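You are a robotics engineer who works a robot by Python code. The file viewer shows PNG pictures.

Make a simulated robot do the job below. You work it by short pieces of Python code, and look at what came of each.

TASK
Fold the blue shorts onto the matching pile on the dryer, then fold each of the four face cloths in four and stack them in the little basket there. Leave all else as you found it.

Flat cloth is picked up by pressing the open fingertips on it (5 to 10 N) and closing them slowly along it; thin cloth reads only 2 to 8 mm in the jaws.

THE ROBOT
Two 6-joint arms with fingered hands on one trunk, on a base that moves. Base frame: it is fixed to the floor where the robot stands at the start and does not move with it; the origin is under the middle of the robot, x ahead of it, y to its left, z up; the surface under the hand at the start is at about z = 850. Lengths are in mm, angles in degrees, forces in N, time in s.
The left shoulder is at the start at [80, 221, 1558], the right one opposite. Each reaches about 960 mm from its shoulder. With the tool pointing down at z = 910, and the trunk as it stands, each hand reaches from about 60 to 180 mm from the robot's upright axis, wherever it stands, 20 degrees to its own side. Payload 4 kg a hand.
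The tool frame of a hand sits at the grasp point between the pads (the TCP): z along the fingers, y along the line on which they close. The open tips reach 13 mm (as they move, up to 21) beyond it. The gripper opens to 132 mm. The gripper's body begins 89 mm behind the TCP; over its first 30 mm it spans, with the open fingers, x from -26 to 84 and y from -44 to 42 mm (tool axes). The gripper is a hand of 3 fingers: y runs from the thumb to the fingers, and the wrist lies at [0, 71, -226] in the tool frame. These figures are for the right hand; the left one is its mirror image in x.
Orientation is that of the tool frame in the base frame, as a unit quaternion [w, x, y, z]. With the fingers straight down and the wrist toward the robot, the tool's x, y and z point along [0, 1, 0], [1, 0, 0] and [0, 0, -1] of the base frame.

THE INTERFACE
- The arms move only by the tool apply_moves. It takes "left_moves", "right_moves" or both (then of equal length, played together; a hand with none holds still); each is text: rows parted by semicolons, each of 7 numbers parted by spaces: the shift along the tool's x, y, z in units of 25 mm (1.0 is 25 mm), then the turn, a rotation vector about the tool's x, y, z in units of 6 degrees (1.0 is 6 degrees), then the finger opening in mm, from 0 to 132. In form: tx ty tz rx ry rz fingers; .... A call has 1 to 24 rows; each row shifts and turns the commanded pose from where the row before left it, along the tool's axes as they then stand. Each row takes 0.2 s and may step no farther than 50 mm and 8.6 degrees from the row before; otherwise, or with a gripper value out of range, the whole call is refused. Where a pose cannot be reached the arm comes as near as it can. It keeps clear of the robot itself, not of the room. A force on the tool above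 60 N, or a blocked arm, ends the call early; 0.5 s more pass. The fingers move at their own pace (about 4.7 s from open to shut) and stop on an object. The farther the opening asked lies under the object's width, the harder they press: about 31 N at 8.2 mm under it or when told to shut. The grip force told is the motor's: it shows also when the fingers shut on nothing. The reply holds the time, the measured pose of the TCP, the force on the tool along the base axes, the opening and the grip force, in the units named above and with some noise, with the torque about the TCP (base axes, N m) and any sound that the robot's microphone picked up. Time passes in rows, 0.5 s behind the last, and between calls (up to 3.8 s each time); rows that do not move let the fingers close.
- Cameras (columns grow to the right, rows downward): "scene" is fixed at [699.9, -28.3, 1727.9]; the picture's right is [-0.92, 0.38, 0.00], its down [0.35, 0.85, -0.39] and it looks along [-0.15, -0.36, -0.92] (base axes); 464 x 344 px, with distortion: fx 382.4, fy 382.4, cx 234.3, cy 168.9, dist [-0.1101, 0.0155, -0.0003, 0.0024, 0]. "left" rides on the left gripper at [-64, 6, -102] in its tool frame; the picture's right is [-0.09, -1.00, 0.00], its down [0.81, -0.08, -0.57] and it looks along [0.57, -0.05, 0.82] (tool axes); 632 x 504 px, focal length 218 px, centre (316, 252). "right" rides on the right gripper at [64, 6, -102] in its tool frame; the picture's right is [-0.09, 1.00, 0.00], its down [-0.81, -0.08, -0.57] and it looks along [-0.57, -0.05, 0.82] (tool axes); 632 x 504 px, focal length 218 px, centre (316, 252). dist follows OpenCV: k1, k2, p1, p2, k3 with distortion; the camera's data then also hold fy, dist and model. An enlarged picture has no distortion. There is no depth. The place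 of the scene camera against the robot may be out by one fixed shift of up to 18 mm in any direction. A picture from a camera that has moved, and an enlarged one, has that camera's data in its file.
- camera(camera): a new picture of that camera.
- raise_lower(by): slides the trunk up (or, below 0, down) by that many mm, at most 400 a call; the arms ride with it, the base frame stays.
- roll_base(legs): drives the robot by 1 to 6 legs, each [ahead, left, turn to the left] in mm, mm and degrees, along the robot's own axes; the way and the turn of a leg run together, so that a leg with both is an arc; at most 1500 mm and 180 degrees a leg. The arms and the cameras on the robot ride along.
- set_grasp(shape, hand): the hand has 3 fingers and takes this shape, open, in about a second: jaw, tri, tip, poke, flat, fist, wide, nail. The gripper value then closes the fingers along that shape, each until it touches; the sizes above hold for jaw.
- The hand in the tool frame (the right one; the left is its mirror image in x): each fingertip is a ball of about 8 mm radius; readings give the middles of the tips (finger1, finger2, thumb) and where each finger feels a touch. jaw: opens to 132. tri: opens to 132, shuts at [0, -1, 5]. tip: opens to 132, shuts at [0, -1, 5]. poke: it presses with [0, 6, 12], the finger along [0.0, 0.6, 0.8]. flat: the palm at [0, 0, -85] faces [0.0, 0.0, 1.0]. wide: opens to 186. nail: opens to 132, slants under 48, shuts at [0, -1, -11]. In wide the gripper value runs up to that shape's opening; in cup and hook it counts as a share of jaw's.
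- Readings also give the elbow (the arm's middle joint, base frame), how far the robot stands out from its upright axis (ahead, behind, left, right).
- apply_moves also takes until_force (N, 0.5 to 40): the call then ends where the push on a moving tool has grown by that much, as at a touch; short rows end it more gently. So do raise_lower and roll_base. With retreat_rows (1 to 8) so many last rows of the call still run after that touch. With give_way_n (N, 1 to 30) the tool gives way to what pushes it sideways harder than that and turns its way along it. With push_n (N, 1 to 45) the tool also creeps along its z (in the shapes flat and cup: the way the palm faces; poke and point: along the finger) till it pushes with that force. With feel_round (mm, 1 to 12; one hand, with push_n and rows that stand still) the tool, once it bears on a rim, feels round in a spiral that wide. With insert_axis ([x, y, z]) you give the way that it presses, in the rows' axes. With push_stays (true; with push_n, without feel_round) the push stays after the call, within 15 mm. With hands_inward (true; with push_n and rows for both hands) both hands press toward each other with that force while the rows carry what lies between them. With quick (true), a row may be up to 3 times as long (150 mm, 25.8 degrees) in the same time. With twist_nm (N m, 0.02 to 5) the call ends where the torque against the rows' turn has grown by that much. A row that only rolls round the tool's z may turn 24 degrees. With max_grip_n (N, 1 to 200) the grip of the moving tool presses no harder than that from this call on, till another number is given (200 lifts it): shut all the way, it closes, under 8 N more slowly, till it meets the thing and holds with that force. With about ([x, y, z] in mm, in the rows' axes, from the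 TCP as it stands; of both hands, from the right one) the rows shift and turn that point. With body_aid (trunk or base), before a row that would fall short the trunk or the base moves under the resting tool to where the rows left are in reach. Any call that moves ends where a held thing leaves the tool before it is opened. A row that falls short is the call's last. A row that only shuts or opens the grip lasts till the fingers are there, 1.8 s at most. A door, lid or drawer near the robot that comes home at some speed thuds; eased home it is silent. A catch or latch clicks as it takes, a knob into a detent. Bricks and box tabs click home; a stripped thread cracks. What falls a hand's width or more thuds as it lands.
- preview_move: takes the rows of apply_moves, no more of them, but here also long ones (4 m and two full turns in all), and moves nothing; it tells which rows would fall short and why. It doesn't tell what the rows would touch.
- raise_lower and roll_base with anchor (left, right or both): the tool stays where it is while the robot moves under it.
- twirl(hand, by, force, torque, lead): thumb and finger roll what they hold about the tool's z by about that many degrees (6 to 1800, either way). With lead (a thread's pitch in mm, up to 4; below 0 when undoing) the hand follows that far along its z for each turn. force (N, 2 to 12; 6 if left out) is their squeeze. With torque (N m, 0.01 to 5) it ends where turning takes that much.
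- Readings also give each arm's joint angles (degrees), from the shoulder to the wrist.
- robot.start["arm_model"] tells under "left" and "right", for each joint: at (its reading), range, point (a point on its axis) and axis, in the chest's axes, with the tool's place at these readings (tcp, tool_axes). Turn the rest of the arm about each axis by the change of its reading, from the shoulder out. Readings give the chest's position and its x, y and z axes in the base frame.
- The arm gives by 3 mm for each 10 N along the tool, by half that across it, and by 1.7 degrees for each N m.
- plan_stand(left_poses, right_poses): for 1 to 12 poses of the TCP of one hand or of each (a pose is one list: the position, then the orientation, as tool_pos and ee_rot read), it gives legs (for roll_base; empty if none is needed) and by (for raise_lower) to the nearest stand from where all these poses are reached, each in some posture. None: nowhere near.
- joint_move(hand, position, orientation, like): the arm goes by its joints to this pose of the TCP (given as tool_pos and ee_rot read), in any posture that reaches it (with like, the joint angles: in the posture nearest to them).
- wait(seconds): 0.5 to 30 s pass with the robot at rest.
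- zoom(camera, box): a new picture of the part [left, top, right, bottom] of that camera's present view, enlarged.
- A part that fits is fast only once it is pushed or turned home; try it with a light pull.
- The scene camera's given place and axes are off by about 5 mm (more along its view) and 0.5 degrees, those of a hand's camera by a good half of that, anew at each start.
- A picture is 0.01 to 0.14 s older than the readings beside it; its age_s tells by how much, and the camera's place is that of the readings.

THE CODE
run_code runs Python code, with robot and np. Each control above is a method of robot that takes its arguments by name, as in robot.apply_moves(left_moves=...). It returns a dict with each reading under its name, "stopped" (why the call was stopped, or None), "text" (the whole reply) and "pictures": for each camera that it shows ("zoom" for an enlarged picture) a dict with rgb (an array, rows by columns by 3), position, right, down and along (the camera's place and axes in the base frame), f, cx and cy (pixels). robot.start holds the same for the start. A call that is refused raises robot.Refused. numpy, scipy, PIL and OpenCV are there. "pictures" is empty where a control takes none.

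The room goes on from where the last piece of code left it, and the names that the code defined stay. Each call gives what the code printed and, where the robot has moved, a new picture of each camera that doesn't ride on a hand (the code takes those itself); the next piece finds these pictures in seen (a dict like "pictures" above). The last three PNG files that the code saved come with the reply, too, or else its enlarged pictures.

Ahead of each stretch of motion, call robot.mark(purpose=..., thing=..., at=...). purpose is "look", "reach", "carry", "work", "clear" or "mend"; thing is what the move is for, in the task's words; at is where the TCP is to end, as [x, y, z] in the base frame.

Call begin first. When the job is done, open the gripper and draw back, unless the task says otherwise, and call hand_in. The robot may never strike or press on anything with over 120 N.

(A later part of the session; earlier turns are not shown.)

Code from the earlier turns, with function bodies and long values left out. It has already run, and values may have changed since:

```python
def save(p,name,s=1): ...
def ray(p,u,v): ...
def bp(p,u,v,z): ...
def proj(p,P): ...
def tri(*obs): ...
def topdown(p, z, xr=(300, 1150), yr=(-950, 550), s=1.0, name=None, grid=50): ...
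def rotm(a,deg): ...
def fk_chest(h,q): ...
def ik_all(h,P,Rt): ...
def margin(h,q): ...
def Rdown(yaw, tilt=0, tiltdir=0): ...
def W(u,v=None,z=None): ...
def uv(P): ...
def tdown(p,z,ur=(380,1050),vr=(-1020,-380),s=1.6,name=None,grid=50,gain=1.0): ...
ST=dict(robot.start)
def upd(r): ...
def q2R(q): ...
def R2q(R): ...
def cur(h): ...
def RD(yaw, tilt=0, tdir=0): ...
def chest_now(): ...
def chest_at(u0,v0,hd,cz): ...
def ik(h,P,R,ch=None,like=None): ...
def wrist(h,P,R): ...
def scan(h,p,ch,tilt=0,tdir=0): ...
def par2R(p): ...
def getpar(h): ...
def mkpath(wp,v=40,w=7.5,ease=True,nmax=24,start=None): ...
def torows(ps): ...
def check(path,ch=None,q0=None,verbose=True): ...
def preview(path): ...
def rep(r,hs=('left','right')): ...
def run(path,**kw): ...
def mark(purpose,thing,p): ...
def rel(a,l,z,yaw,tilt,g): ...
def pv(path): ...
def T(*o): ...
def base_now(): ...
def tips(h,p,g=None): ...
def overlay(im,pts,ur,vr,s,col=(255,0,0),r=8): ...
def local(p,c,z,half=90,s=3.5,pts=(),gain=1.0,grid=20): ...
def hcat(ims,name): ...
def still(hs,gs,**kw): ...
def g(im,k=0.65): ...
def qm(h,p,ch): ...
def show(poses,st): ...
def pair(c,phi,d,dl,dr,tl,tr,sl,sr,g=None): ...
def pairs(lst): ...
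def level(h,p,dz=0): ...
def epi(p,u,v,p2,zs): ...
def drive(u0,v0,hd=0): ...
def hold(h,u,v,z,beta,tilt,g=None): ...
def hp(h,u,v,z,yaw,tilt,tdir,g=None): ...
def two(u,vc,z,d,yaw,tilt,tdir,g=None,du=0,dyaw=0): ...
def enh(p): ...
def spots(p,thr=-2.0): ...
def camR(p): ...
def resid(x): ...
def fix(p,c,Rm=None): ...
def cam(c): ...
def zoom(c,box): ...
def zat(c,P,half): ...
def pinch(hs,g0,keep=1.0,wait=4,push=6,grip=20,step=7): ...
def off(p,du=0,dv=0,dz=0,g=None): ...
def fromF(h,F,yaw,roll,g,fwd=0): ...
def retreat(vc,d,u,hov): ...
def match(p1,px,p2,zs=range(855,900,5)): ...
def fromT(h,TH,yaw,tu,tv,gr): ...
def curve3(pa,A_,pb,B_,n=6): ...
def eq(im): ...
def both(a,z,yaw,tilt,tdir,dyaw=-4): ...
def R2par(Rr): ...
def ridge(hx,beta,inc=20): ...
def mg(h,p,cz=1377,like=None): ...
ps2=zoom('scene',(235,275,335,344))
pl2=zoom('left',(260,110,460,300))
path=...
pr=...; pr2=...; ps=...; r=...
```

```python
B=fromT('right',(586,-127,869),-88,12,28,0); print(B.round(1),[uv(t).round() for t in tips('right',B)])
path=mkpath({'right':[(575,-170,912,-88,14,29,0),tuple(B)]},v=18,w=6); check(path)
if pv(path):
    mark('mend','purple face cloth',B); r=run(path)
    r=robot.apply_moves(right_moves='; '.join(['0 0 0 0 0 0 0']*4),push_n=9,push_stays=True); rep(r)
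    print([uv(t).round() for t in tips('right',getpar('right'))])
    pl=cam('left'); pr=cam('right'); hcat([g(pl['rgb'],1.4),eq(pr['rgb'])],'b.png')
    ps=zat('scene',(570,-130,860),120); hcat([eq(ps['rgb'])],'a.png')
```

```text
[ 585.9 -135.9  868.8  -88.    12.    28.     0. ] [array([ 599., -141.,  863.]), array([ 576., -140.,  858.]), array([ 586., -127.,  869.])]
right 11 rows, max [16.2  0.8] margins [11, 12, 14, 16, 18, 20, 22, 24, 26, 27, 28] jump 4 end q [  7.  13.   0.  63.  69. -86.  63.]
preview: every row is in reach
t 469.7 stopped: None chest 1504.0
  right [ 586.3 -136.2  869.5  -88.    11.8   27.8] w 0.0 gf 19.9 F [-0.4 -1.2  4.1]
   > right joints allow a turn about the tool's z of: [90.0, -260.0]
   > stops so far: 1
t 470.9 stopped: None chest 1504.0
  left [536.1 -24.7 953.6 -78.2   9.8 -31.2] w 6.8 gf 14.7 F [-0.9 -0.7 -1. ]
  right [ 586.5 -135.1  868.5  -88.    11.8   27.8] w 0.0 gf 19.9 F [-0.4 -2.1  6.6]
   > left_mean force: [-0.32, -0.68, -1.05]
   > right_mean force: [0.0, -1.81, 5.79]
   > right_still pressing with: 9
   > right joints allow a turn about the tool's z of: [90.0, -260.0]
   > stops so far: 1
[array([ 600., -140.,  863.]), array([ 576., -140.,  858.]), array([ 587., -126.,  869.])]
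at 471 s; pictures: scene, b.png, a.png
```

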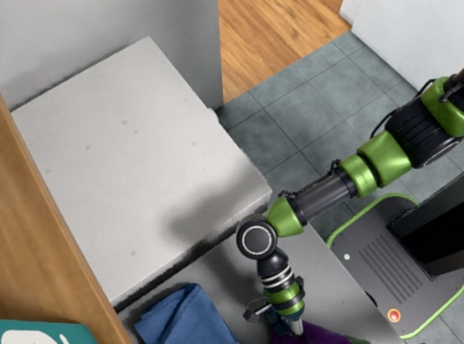

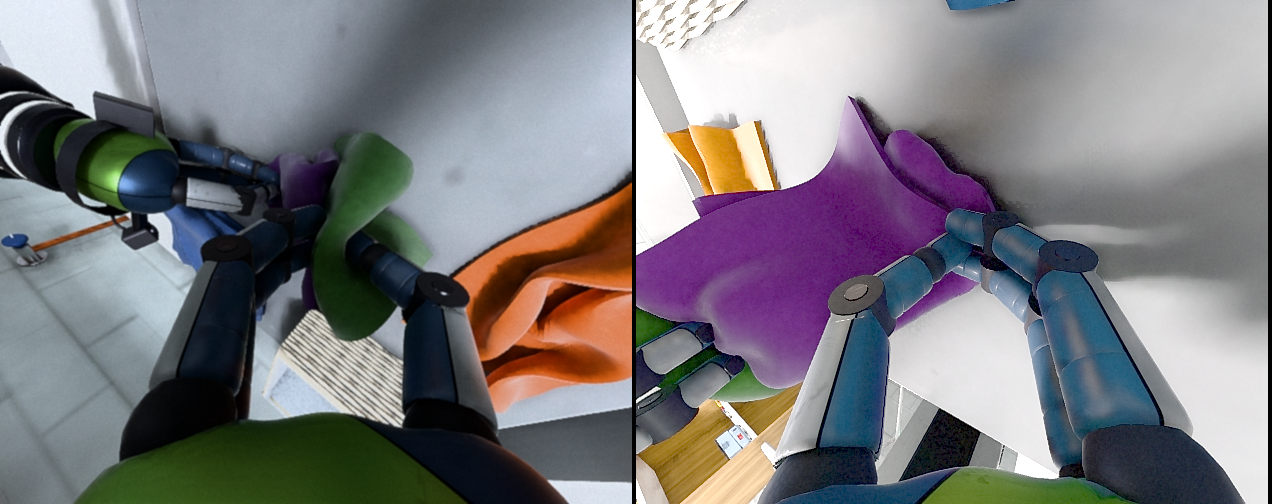

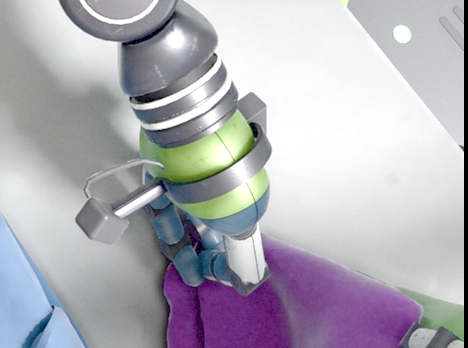

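```python
r=robot.apply_moves(left_moves='0 0 0 0 0 0 0',max_grip_n=4); rep(r)
p0=getpar('right')
def rot_about(p,du,dv,dyaw):
    q=np.array(p,float).copy(); q[0]+=du;q[1]+=dv;q[3]+=dyaw; return q
L=[p0]+[rot_about(p0,du,dv,dy) for du,dv,dy in ((0,-3,0),(-1,-10,-1),(-3,-20,-3),(-6,-32,-5),(-9,-44,-7),(-12,-56,-9),(-15,-66,-11),(-16,-70,-12))]
path={'right':np.array(L)}; check(path)
if pv(path):
    mark('mend','purple face cloth',L[-1]); r=run(path,push_n=9,push_stays=True); rep(r)
    pl=cam('left'); pr=cam('right'); hcat([g(pl['rgb'],1.4),eq(pr['rgb'])],'b.png')
    ps=zat('scene',(560,-150,860),140); hcat([eq(ps['rgb'])],'a.png'); print(ST['left_fingertips'])
```

```text
t 471.7 stopped: None chest 1504.1
  left [536.  -24.8 953.7 -78.3   9.8 -31.3] w 5.6 gf 4.9 F [-0.3 -0.8 -0.9]
  right [ 586.7 -135.2  867.9  -88.1   11.9   27.7] w 0.0 gf 20.7 F [-0.6 -2.4  8.2]
   > left_mean force: [-0.31, -0.71, -1.05]
   > right_mean force: [-0.1, -2.24, 7.46]
   > right_still pressing with: 9
   > left joints allow a turn about the tool's z of: [110.0, -20.0]
   > stops so far: 1
right 8 rows, max [12.4  2. ] margins [28, 28, 28, 27, 27, 27, 27, 27] jump 2 end q [ 17.  11.   0.  66.  70. -88.  70.]
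preview: every row is in reach
t 473.8 stopped: None chest 1504.2
  right [ 577.3 -192.9  861.3  -99.9   12.2   28.4] w 0.0 gf 20.2 F [ 1.8  7.2 28. ]
   > right_still pressing with: 9
   > right joints allow a turn about the tool's z of: [80.0, -260.0]
   > stops so far: 1
t 473.8 stopped: None chest 1504.2
  left [535.5 -23.5 953.6 -78.4   9.7 -31.4] w 5.0 gf 4.2 F [-0.2 -1.3 -1.3]
  right [ 577.3 -192.9  861.3  -99.9   12.2   28.4] w 0.0 gf 20.2 F [ 1.8  7.2 28. ]
   > right_still pressing with: 9
   > right joints allow a turn about the tool's z of: [80.0, -260.0]
   > stops so far: 1
[[-12.0, 5.6, 6.6], [12.2, 8.2, 5.9], [0.3, -18.7, 4.6]]
at 474 s; pictures: scene, b.png, a.png
```

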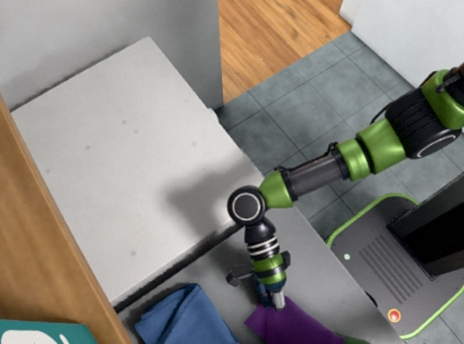

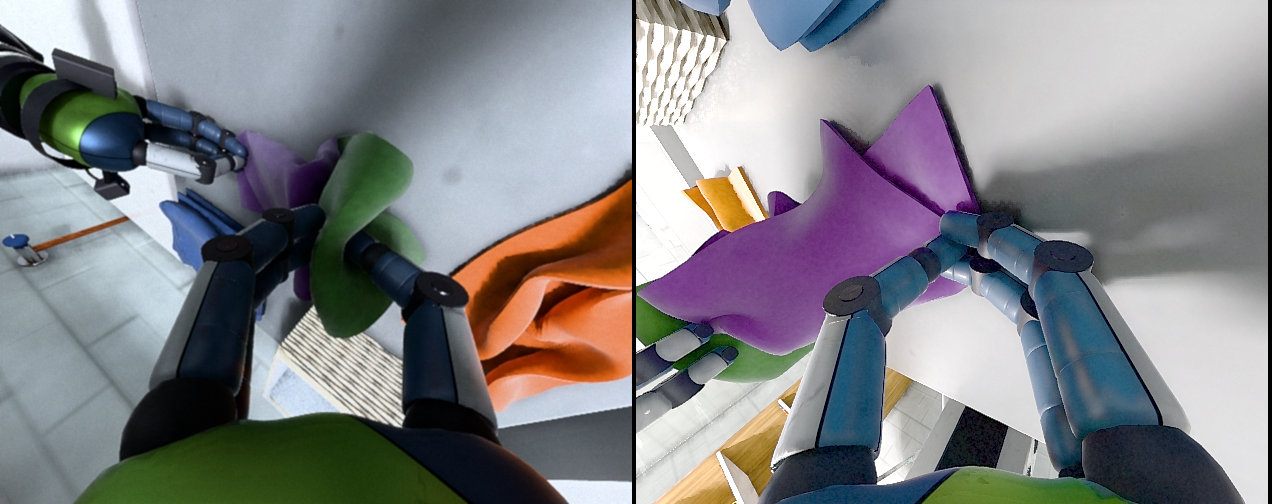

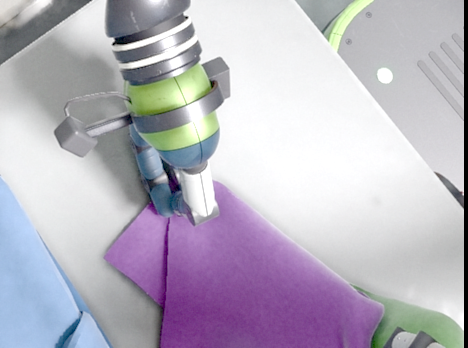

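```python
pr2=zoom('right',(0,250,190,400)); pl2=zoom('left',(220,110,440,340)); hcat([eq(pl2['rgb']),eq(pr2['rgb'])],'a.png')
ps2=zoom('scene',(230,270,390,344)); pr3=zoom('right',(0,60,400,380)); hcat([eq(ps2['rgb']),eq(pr3['rgb'])],'b.png'); print(ST['left_touch'],ST['right_touch'],getpar('right'))
```

```text
[None, None, [4.9, -27.0, 14.3]] [None, [-11.4, 29.0, 12.4], None] [ 577.301166   -192.90874459  861.3         -99.90689832   12.15626434   28.44104758    0.        ]
at 474 s; pictures: a.png, b.png
```

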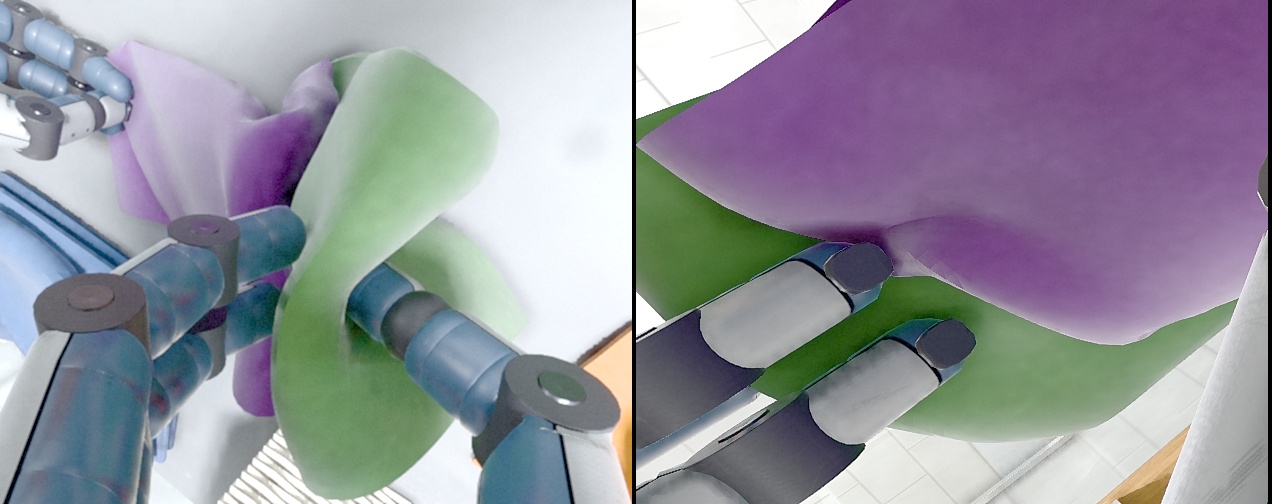

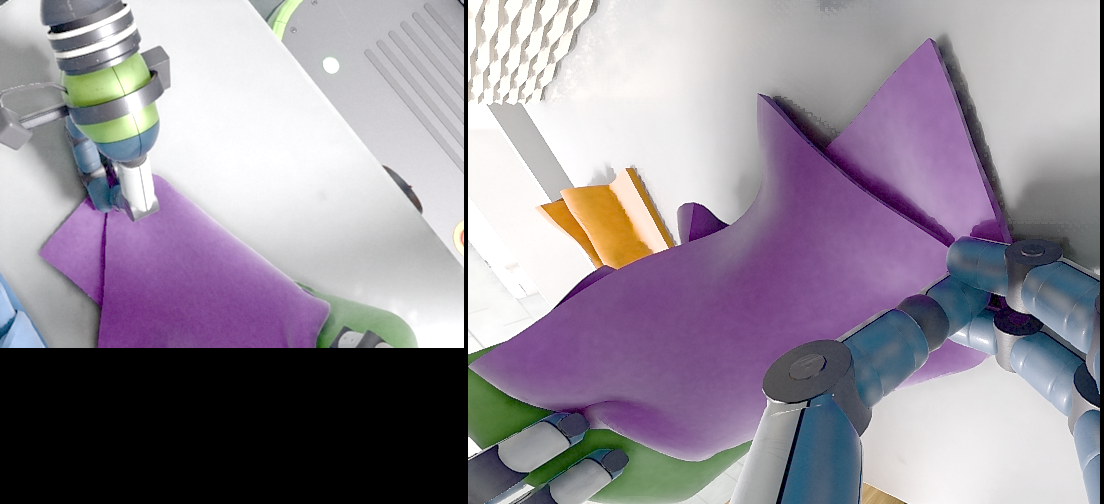

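```python
p0=getpar('right')
r=robot.apply_moves(left_moves='0 0 0 0 0 0 0; 0 0 0 0 0 0 0',max_grip_n=1.5); rep(r,('left',))
L=[p0]+[np.array(off(p0,du,dv,dz)) for du,dv,dz in ((0,-1,4),(-1,-7,5.5),(-2,-16,5.5),(-3,-26,5.5),(-4,-34,5.5),(-4,-37,5.5))]
path={'right':np.array(L)}; check(path)
r=run(path); rep(r)
pl=cam('left'); pr=cam('right'); hcat([g(pl['rgb'],1.4),eq(pr['rgb'])],'b.png')
ps=zat('scene',(560,-170,860),140); hcat([eq(ps['rgb'])],'a.png'); print(ST['left_fingertips'])
```

```text
t 475.4 stopped: None chest 1504.0
  left [536.  -24.3 953.7 -78.4   9.7 -31.4] w 6.0 gf 1.4 F [-0.8 -0.7 -1.5]
   > left_mean force: [-0.47, -0.9, -1.58]
   > right_mean force: [0.91, 4.97, 17.56]
   > right_still pressing with: 9
   > left joints allow a turn about the tool's z of: [110.0, -20.0]
   > stops so far: 1
right 6 rows, max [10.  0.] margins [28, 27, 26, 25, 24, 24] jump 2 end q [ 20.  13.   0.  62.  70. -91.  67.]
t 477.1 stopped: None chest 1504.0
  right [ 568.6 -235.4  864.5 -100.1   11.9   28.2] w 0.0 gf 20.2 F [-0.2  1.6  6.5]
   > right joints allow a turn about the tool's z of: [90.0, -260.0]
   > stops so far: 1
t 477.1 stopped: None chest 1504.0
  left [536.1 -24.5 953.9 -78.4   9.7 -31.4] w 5.0 gf 1.7 F [-1.  -0.4 -1. ]
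  right [ 568.6 -235.4  864.5 -100.1   11.9   28.2] w 0.0 gf 20.2 F [-0.2  1.6  6.5]
   > right joints allow a turn about the tool's z of: [90.0, -260.0]
   > stops so far: 1
[[-12.0, 5.6, 6.6], [11.5, 8.2, 5.3], [0.3, -18.7, 4.6]]
at 478 s; pictures: scene, b.png, a.png
```

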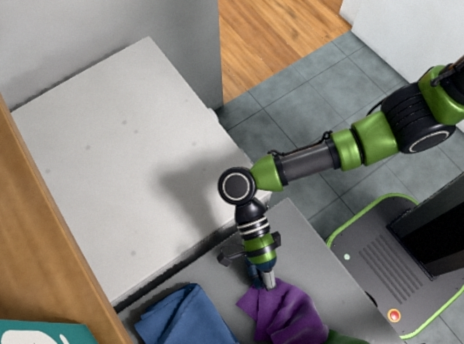

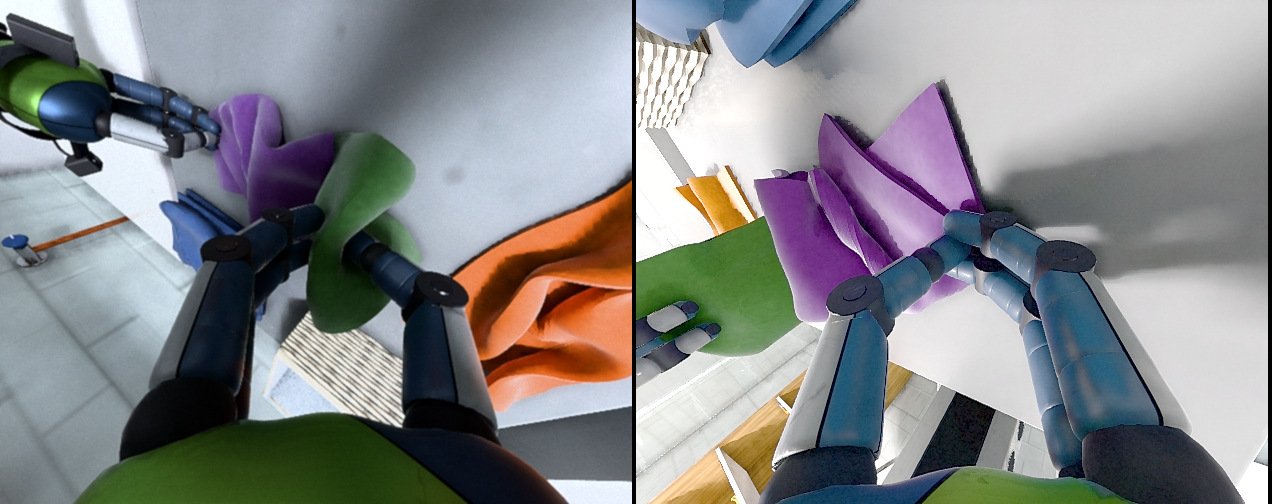

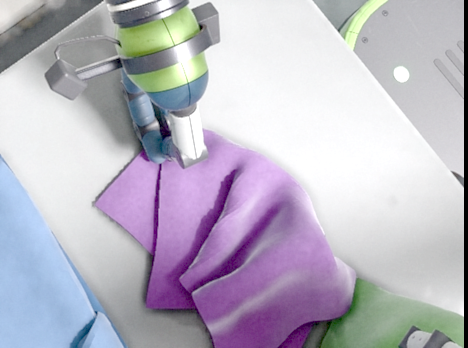

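```python
r=robot.apply_moves(left_moves='0 0 0 0 0 0 0; 0 0 0 0 0 0 0',max_grip_n=15); rep(r,('left',)); print(ST['left_fingertips'])
path=mkpath({'left':[(545,-15,990,-60,20,-32,0),(580,15,1040,10,40,-20,0),(620,60,1065,88,32,0,0)]},v=22,w=7.8); check(path)
if pv(path):
    mark('mend','green face cloth',path['left'][-1]); r=run(path)
    pl=cam('left'); pr=cam('right'); hcat([g(pl['rgb'],1.4),eq(pr['rgb'])],'b.png')
    pl2=zat('left',(570,-150,860),140); pr2=zat('right',(580,-160,860),110); hcat([eq(pl2['rgb']),eq(pr2['rgb'])],'a.png')
```

```text
t 478.4 stopped: None chest 1504.0
  left [536.  -24.5 953.9 -78.4   9.7 -31.3] w 5.0 gf 14.5 F [-0.8 -0.3 -1.4]
   > left_mean force: [-0.6, -0.2, -1.17]
   > right_mean force: [-0.64, 1.65, 6.68]
   > left joints allow a turn about the tool's z of: [110.0, -20.0]
   > stops so far: 1
[[-11.8, 4.7, 4.6], [12.2, 5.9, 4.4], [0.4, -17.3, 4.4]]
left 23 rows, max [15.1  7.5] margins [9, 7, 5, 4, 3, 2, 2, 3, 4, 5, 6, 7, 8, 10, 12, 15, 17, 20, 23, 27, 29, 31, 32] jump 8 end q [ -9.   7.   0. 110.  35. -82.  92.]
preview: every row is in reach
t 483.5 stopped: None chest 1504.0
  left [ 619.2   60.6 1064.9   88.1   32.1   -0.1] w 5.2 gf 15.2 F [ 0.7 -0.2 -1.5]
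   > left joints allow a turn about the tool's z of: [50.0, -70.0]
   > stops so far: 1
at 484 s; pictures: scene, b.png, a.png
```

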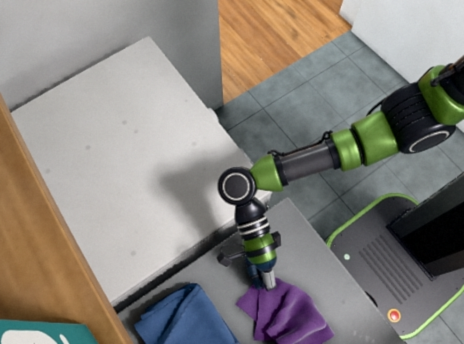

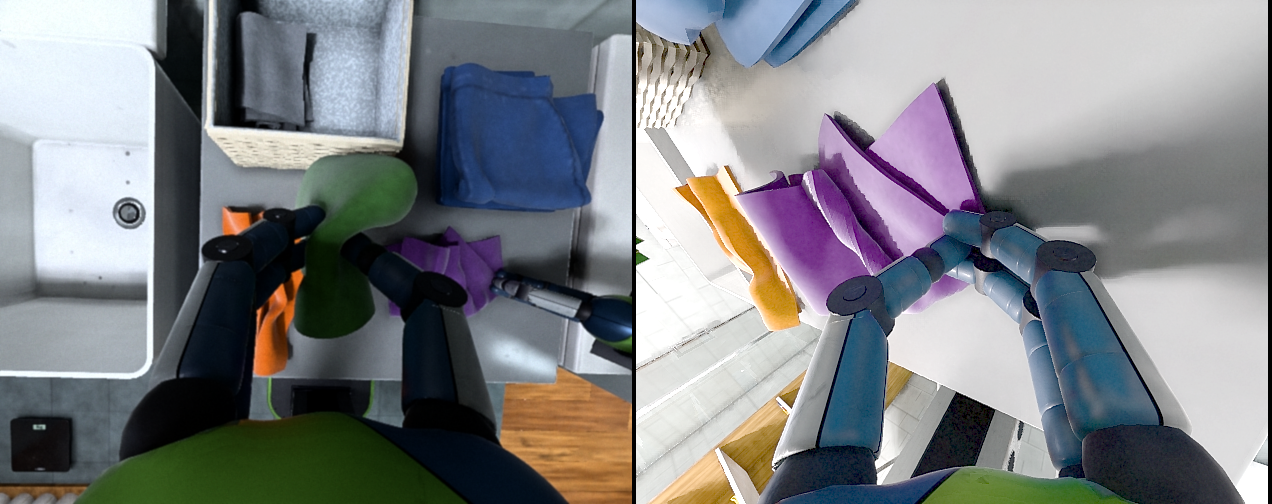

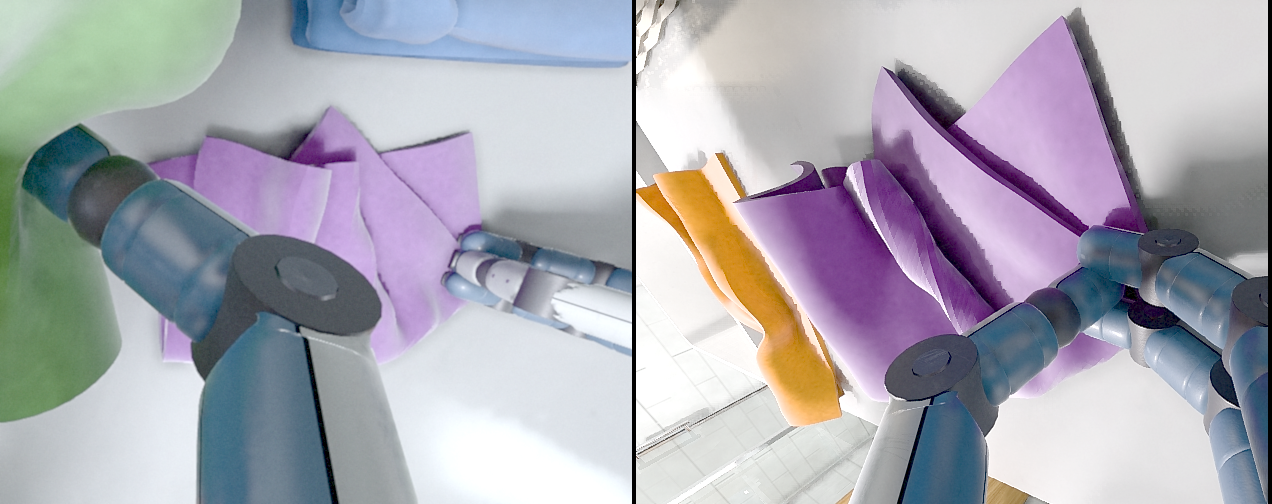

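```python
pg=zat('left',(830,110,875),90); hcat([eq(pg['rgb']),tdown(pg,875,(740,930),(0,190),2.6,grid=20,gain=2.0)],'a.png')
pz=zoom('left',(270,140,440,350)); hcat([eq(pz['rgb'])],'b.png')
```

```text
at 485 s; pictures: a.png, b.png
```

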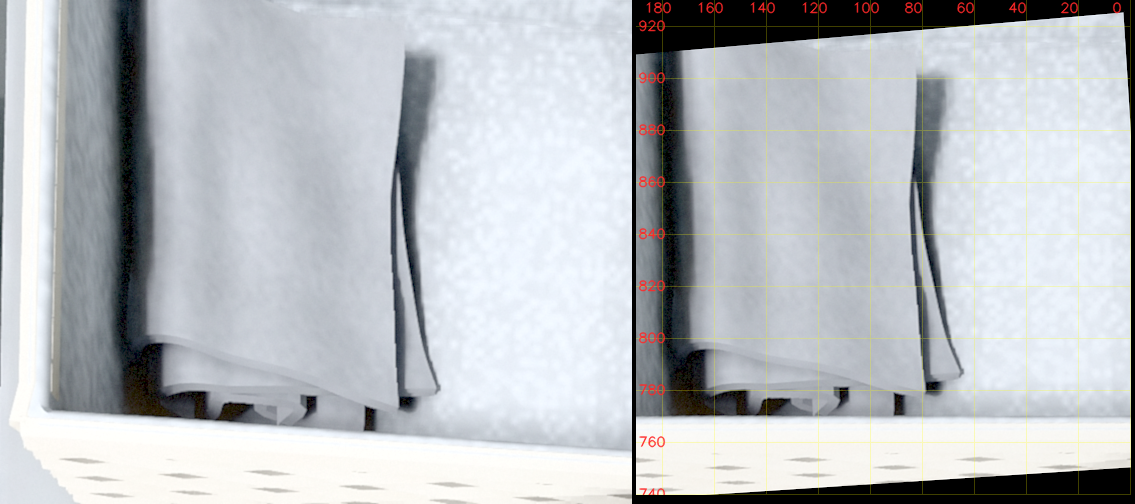

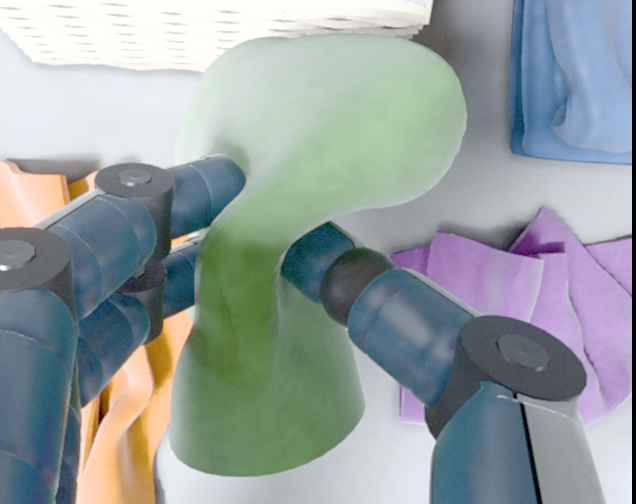

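```python
b=base_now(); qR=np.array([-4,17,0,104,59,-80,89.]); qL=np.array([0,36,0,85,39,-91,79.])
for cz in (1377,1330,1290):
    o=[]
    for h,p in (('right',(828,110,890,-90,22,8,30)),('right',(828,70,875,-90,20,0,50)),('right',(828,-96,1038,-90,30,-18,0)),('right',(825,-14,976,-90,27,-27,0)),('right',(826,66,890,-90,27,-19,0)),('right',(700,-60,1040,-90,38,20,30)),('left',(770,245,1060,90,37,6,0)),('left',(700,230,1060,90,37,6,0)),('left',(828,100,890,90,27,-10,0))):
        q=ik(h,W(p[:3]),par2R(p),chest_at(b[0],b[1],b[2],cz),like=qR if h=='right' else qL); o.append('x' if q is None else '%d(e%d)'%(margin(h,q),q[3]))
    print(cz,o)
for p in ((828,-96,1038,-90,30,-18,0),(828,-96,1038,-90,34,-10,0)): print(uv(W(p[:3])+par2R(p)@np.array([0,71,-226.])).round(),uv(W(p[:3])+par2R(p)@np.array([64,6,-102.])).round())
```

```text
1377 ['x', 'x', '32(e68)', '42(e44)', 'x', '36(e103)', '20(e93)', '15(e108)', '43(e45)']
1330 ['x', 'x', '27(e71)', '38(e50)', 'x', '32(e106)', '15(e95)', '10(e111)', '39(e54)']
1290 ['25(e27)', '23(e25)', '22(e72)', '33(e54)', '28(e30)', '29(e108)', '12(e96)', '6(e112)', '35(e60)']
[ 711.  -97. 1244.] [ 833.  -67. 1155.]
[ 699. -129. 1234.] [ 824.  -82. 1158.]
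at 485 s; pictures: none, as the robot has not moved
```

```python
path=mkpath({'left':[(630,150,1065,90,34,2,0),(680,228,1062,90,37,5,0),(745,245,1060,90,38,6,0)],
             'right':[(570,-236,895,-98,15,28,10),(620,-170,985,-92,28,24,30),(700,-50,1035,-90,38,18,40)]},v=24,w=7); check(path)
if pv(path):
    mark('mend','gray face cloth',path['right'][-1]); r=run(path)
    r=robot.raise_lower(by=-218,anchor='both'); rep(r)
    pl=zat('left',(830,110,875),100); pr=zat('right',(830,115,875),85); hcat([eq(pl['rgb']),eq(pr['rgb'])],'a.png')
    pq=zat('right',(570,-160,860),130); hcat([eq(pq['rgb']),g(cam('left')['rgb'],1.4)],'b.png')
```

```text
left 18 rows, max [23.  1.] margins [32, 31, 30, 29, 29, 28, 28, 28, 28, 28, 29, 29, 30, 31, 31, 32, 33, 33] jump 3 end q [ 11.  21.   0.  87.  41. -82.  69.]
right 18 rows, max [23.   3.2] margins [23, 23, 22, 22, 21, 21, 23, 25, 27, 29, 32, 35, 37, 40, 43, 46, 48, 49] jump 4 end q [ -8.  14.   0.  87.  58. -65.  75.]
preview: every row is in reach
t 489.2 stopped: None chest 1504.0
  left [ 744.7  246.1 1058.9   90.    37.8    6. ] w 5.2 gf 14.9 F [ 1.2 -0.4 -2.2]
  right [ 699.2  -49.5 1031.3  -90.1   37.8   17.5] w 38.8 gf 0.1 F [-0.5  0.2 -0.3]
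   > left joints allow a turn about the tool's z of: [260.0, -90.0]
   > right joints allow a turn about the tool's z of: [60.0, -270.0]
   > stops so far: 1
t 493.0 stopped: None chest 1286.5
  left [ 745.   246.2 1060.3   90.    37.8    6. ] w 5.2 gf 14.6 F [ 1.3 -0.  -2.1]
  right [ 700.1  -49.8 1031.8  -90.1   37.8   17.3] w 38.8 gf 0.0 F [-0.2 -0.1 -0.2]
   > stops so far: 1
at 494 s; pictures: scene, a.png, b.png
```

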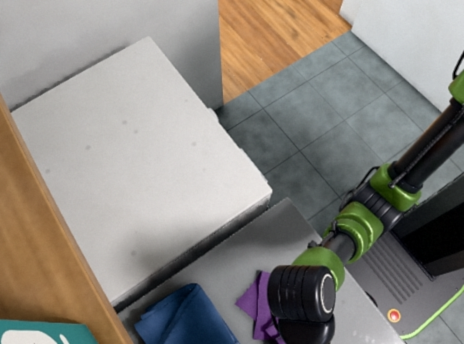

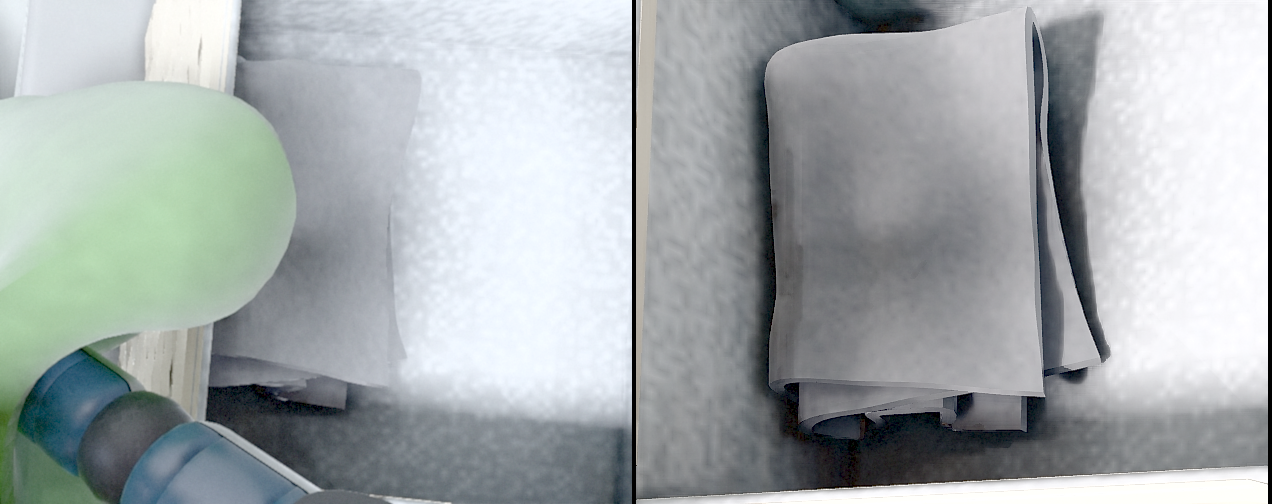

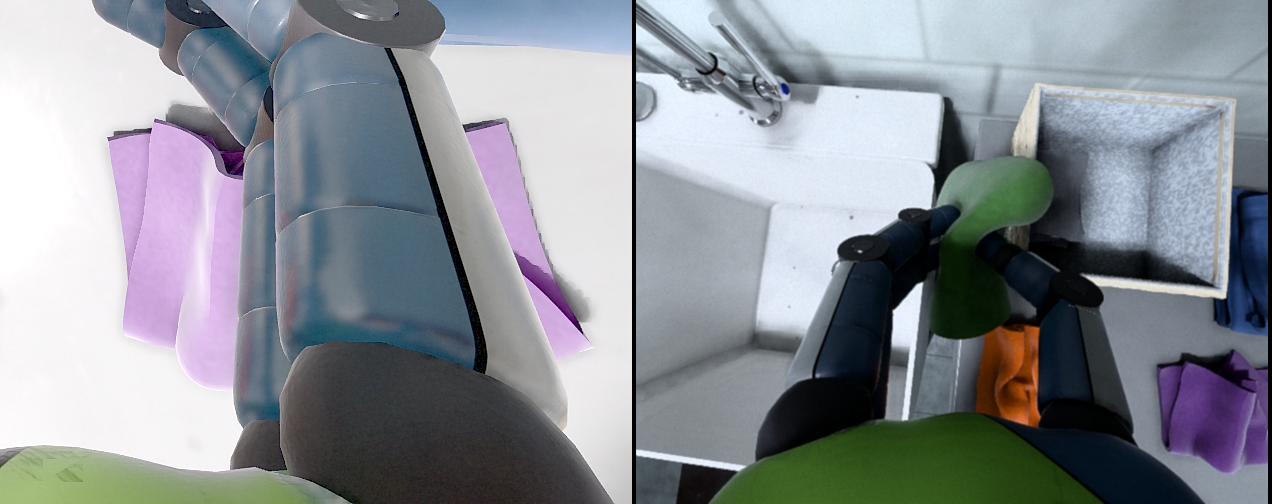

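```python
for n,a,b_ in (('top near-right',(391,386),(1044-636,396)),('top far-right',(420,72),(1030-636,8)),('inner low corner',(345,408),(1027-636,432)),('outer low corner',(407,357),(1102-636,362))):
    print(n,T((pl,*a),(pr,*b_)))
for z in (865,875,885,895): print(z,'outer apex near',uv(bp(pr,770-636,382,z)).round(),'inner apex',uv(bp(pr,798-636,425,z)).round(),'far-left',uv(bp(pr,768-636,60,z)).round())
pr2=zat('right',(772,115,868),42); pl2=zat('left',(775,110,868),42); hcat([eq(pl2['rgb']),eq(pr2['rgb'])],'a.png')
```

```text
top near-right (array([779.3,  78. , 875.2]), [0.7, 0.7])
top far-right (array([901.9,  81.3, 885. ]), [0.0, 0.0])
inner low corner (array([770.3,  90.3, 865.4]), [0.3, 0.3])
outer low corner (array([794. ,  65. , 860.9]), [0.8, 0.8])
865 outer apex near [796. 204. 865.] inner apex [779. 189. 865.] far-left [923. 211. 865.]
875 outer apex near [793. 193. 875.] inner apex [776. 179. 875.] far-left [914. 200. 875.]
885 outer apex near [789. 183. 885.] inner apex [773. 169. 885.] far-left [906. 189. 885.]
895 outer apex near [785. 172. 895.] inner apex [770. 159. 895.] far-left [898. 179. 895.]
at 495 s; pictures: a.png
```

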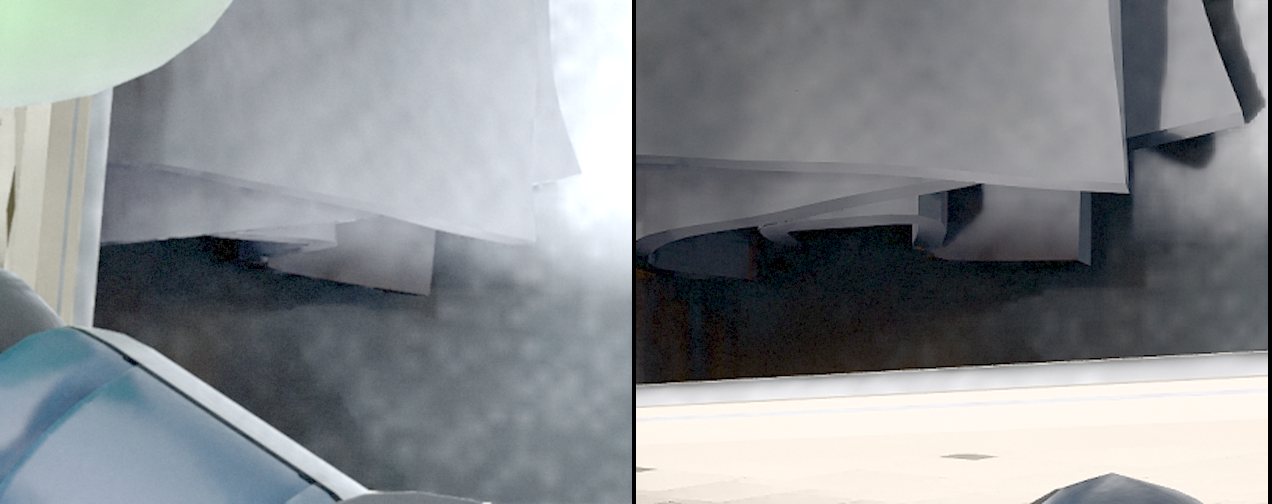

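```python
B=fromF('right',(842,97,886),-90,10,16,18); print(B.round(1),[uv(t).round() for t in tips('right',B)])
path=mkpath({'right':[(775,25,1015,-90,30,14,24),(828,92,950,-90,21,11,16),tuple(B)]},v=22,w=6); check(path)
if pv(path):
    mark('mend','gray face cloth',B); r=run(path)
    p0=getpar('right'); r=run({'right':np.array([p0]+[off(p0,0,0,-z) for z in (3,6,9,12)])},until_force=3.5)
    print([uv(t).round() for t in tips('right',getpar('right'))])
    pr=cam('right'); pl=zat('left',(830,110,875),100); hcat([eq(pl['rgb']),eq(pr['rgb'])],'a.png')
```

```text
[840.  111.9 893.4 -90.   18.   10.   16. ] [array([853.,  97., 890.]), array([831.,  97., 882.]), array([841., 128., 892.])]
right 15 rows, max [21.1  1.9] margins [30, 30, 31, 32, 33, 34, 36, 38, 40, 43, 41, 29, -99, -99, -99] jump 12 end q [-20.  62.   0.  32.  46. -64.  92.]
preview: right hand would fall short: row 14, 15 (row 14: the arm is stretched; short by 16.0 mm and 1.0 degrees; the last pose is in reach with the trunk moved by -100.0 mm; with body_aid the robot looks for a place from which the rows are in reach)
at 495 s; pictures: scene
```

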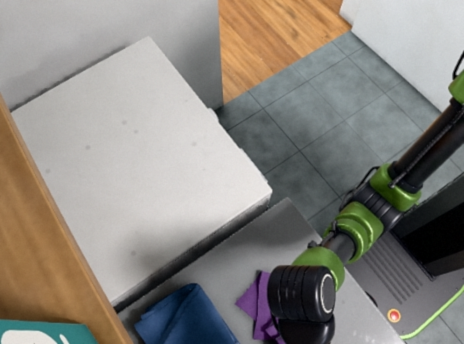

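```python
B=fromF('right',(838,96,887),-90,20,16,27); print(B.round(1),[uv(t).round() for t in tips('right',B)])
path=mkpath({'right':[(775,25,1015,-90,32,18,24),(826,90,950,-90,28,20,16),tuple(B)]},v=22,w=6); check(path)
check({'right':np.array([B,off(B,0,0,-10)])},q0={'right':np.array([-20,62,0,32,46,-64,92.])})
if pv(path):
    mark('mend','gray face cloth',B); r=run(path)
    p0=getpar('right'); r=run({'right':np.array([p0]+[off(p0,0,0,-z) for z in (3,6,9)])},until_force=3.5)
    print([uv(t).round() for t in tips('right',getpar('right'))])
    pr=cam('right'); pl=zat('left',(830,110,875),100); hcat([eq(pl['rgb']),eq(pr['rgb'])],'a.png')
```

```text
[834.5 109.4 896.4 -90.   27.   20.   16. ] [array([849.,  95., 892.]), array([827.,  97., 882.]), array([835., 126., 898.])]
right 15 rows, max [20.7  1.1] margins [30, 31, 32, 33, 35, 37, 39, 41, 44, 46, 49, 47, 40, 35, 33] jump 6 end q [-19.  54.   0.  35.  60. -57.  78.]
right 1 rows, max [10.  0.] margins [30] jump 16 end q [-19.  55.   0.  33.  61. -56.  76.]
preview: every row is in reach
t 498.4 stopped: None chest 1286.6
  right [834.7 111.  896.9 -89.8  27.1  20.1] w 14.8 gf 0.0 F [ 0.1 -0.1  0.6]
   > right joints allow a turn about the tool's z of: [60.0, -20.0]
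   > stops so far: 1
t 499.3 stopped: None chest 1286.7
  right [835.4 110.4 890.1 -89.8  27.1  20.1] w 14.8 gf 0.1 F [ 0.2 -0.7  3.6]
   > right joints allow a turn about the tool's z of: [60.0, -10.0]
   > stops so far: 1
[array([850.,  96., 886.]), array([828.,  98., 875.]), array([836., 127., 892.])]
at 499 s; pictures: scene, a.png
```

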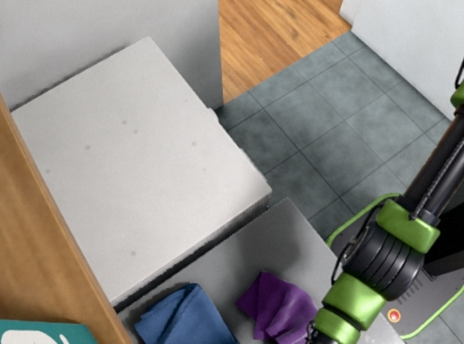

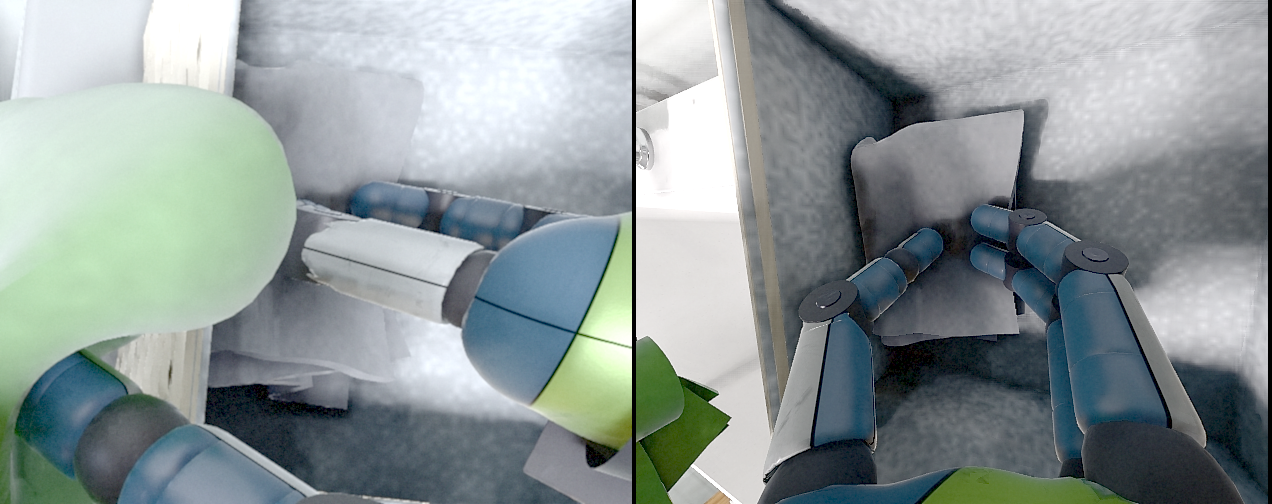

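```python
p0=getpar('right'); t=tips('right',p0,16); F0=uv((t[0]+t[1])/2)
L=[p0]+[fromF('right',F0+[0,dv,0],-90,ro,16,27) for dv,ro in ((-3,20),(-10,19),(-20,17),(-31,14),(-42,11),(-51,9),(-55,8))]
path={'right':np.array(L)}; check(path)
if pv(path):
    r=run(path)
    pr=cam('right'); pr2=zat('right',(830,70,875),100); pl=zat('left',(830,75,875),100); hcat([eq(pl['rgb']),eq(pr2['rgb'])],'a.png')
    hcat([tdown(pl,880,(740,930),(-30,160),2.6,grid=20,gain=2.0),tdown(pr2,880,(740,930),(-30,160),2.6,grid=20,gain=2.0)],'b.png')
```

```text
right 7 rows, max [10.6  3. ] margins [31, 33, 35, 37, 39, 40, 41] jump 4 end q [-18.  52.   0.  43.  44. -61.  87.]
preview: every row is in reach
t 504.5 stopped: None chest 1286.6
  right [835.6  58.  887.3 -90.1  27.    8.3] w 15.6 gf 0.1 F [0.3 2.2 3.7]
   > right joints allow a turn about the tool's z of: [60.0, -30.0]
   > stops so far: 1
at 505 s; pictures: scene, a.png, b.png
```

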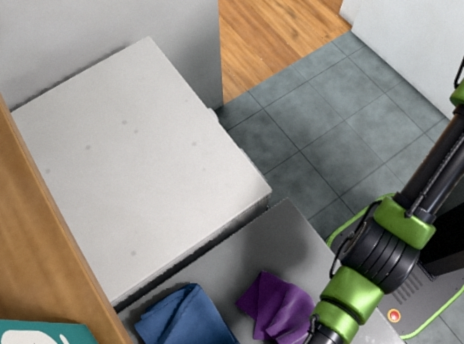

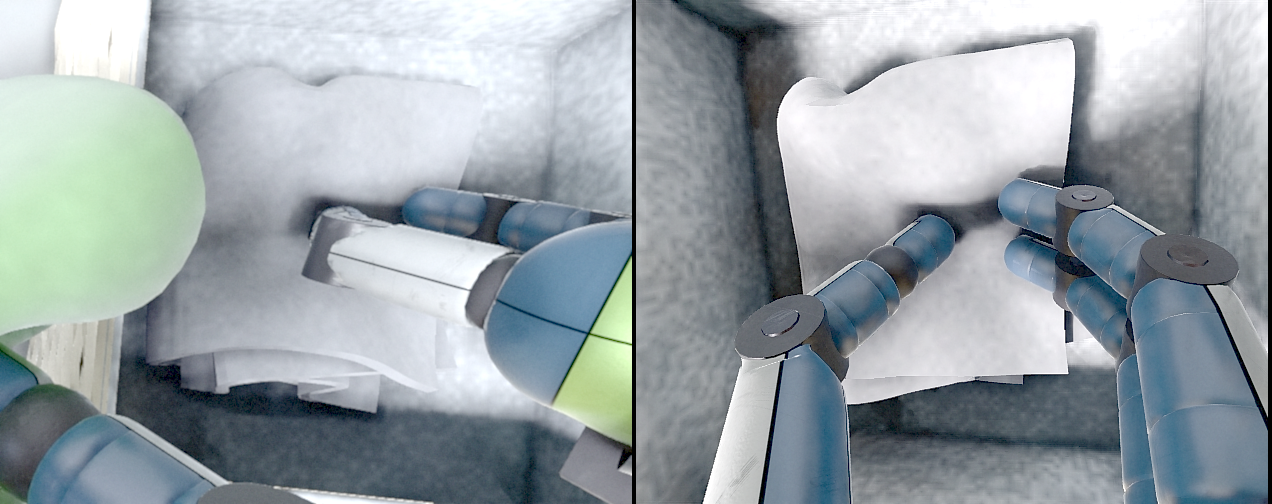

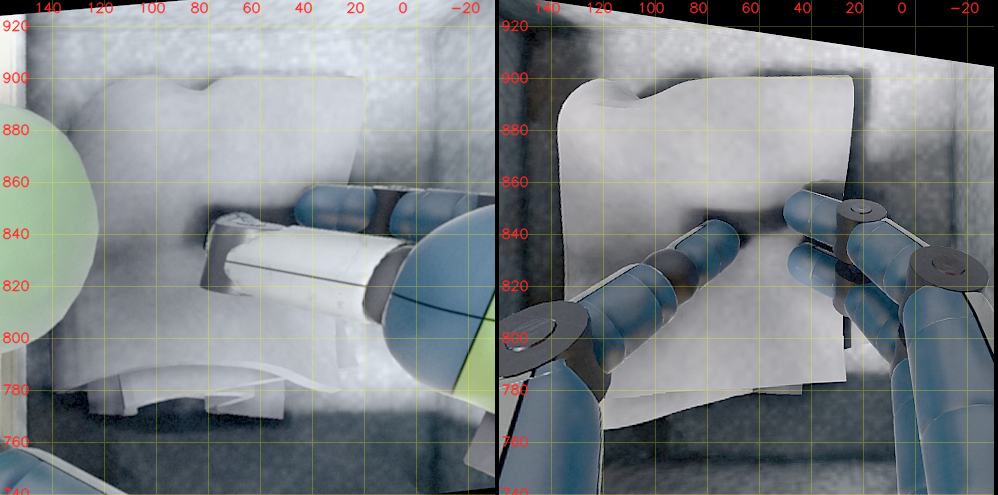

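```python
p0=getpar('right'); t=tips('right',p0,16); F0=uv((t[0]+t[1])/2)
L=[p0]+[fromF('right',F0+[0,dv,dz],-90,ro,16,27) for dv,dz,ro in ((3,0.5,9),(9,0.5,10),(16,0.5,12),(21,0.5,13),(23,0.5,13),(23,5,13),(23,14,13))]
p2=mkpath({'right':[(826,72,950,-90,28,15,20),(785,25,1005,-90,33,16,28),(715,-70,1030,-90,38,18,36),(660,-145,1020,-90,36,18,36)]},v=26,w=6,start={'right':L[-1]})
path={'right':np.vstack([np.array(L),p2['right'][1:]])}; check(path)
if pv(path):
    mark('mend','gray face cloth',L[5]); r=run(path)
    pr2=zat('right',(830,100,875),100); pl=zat('left',(830,100,875),100); hcat([eq(pl['rgb']),eq(pr2['rgb'])],'a.png')
    hcat([tdown(pl,880,(740,930),(-10,180),2.6,grid=20,gain=2.0),tdown(pr2,880,(740,930),(-10,180),2.6,grid=20,gain=2.0)],'b.png')
```

```text
right 23 rows, max [24.6  2. ] margins [41, 40, 39, 38, 38, 39, 40, 42, 47, 47, 44, 42, 39, 37, 35, 33, 32, 30, 28, 25, 23, 21, 20] jump 8 end q [  4.  21.   0. 115.  60. -94. 100.]
preview: every row is in reach
t 513.6 stopped: None chest 1286.6
  right [ 659.7 -146.3 1018.1  -89.7   36.    17.8] w 36.2 gf 0.1 F [-0.1  0.3  0.2]
   > right joints allow a turn about the tool's z of: [70.0, -30.0]
   > stops so far: 1
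at 514 s; pictures: scene, a.png, b.png
```

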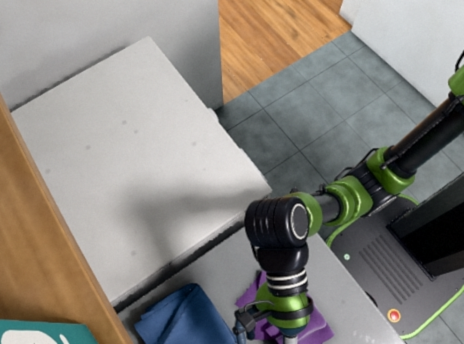

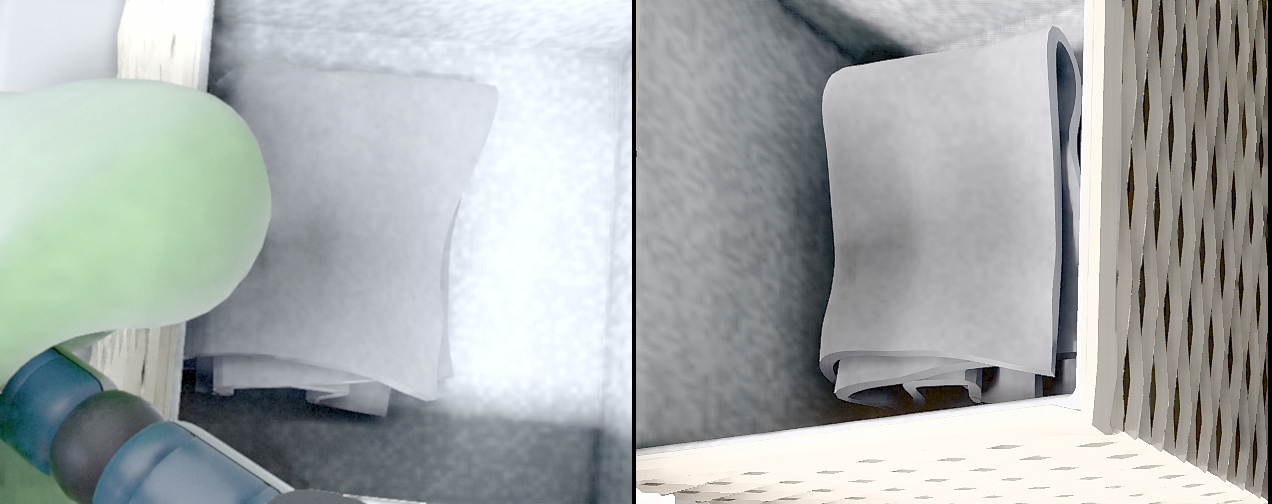

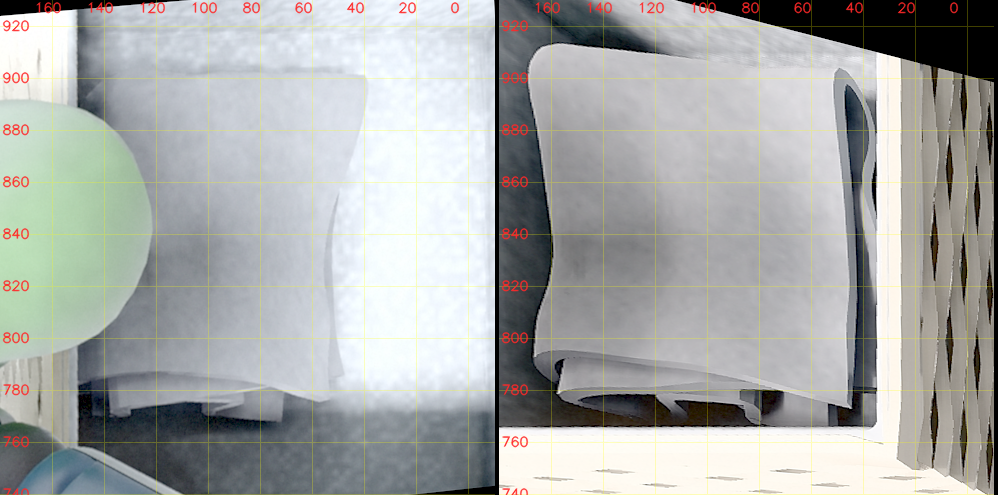

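```python
path=mkpath({'left':[(815,248,1045,90,32,14,0),(829,232,1026,90,29,20,0),(829,195,1000,90,28,24,0),(829,159,975,90,27,27,0)]},v=16,w=5)
check(path)
if pv(path):
    mark('carry','green face cloth',(829,80,903)); r=run(path)
    pl=cam('left'); pr=zat('right',(830,150,930),130); hcat([g(pl['rgb'],1.5),eq(pr['rgb'])],'a.png')
```

```text
left 14 rows, max [15.7  3.8] margins [10, 10, 11, 12, 13, 14, 16, 17, 18, 19, 20, 21, 22, 23] jump 5 end q [ -7.  47.   0.  70.  11. -92.  90.]
preview: every row is in reach
t 517.1 stopped: None chest 1286.7
  left [828.9 159.1 976.2  90.4  27.1  27.4] w 5.4 gf 14.9 F [2.  1.3 2.5]
   > left joints allow a turn about the tool's z of: [60.0, -80.0]
   > stops so far: 1
at 517 s; pictures: scene, a.png
```

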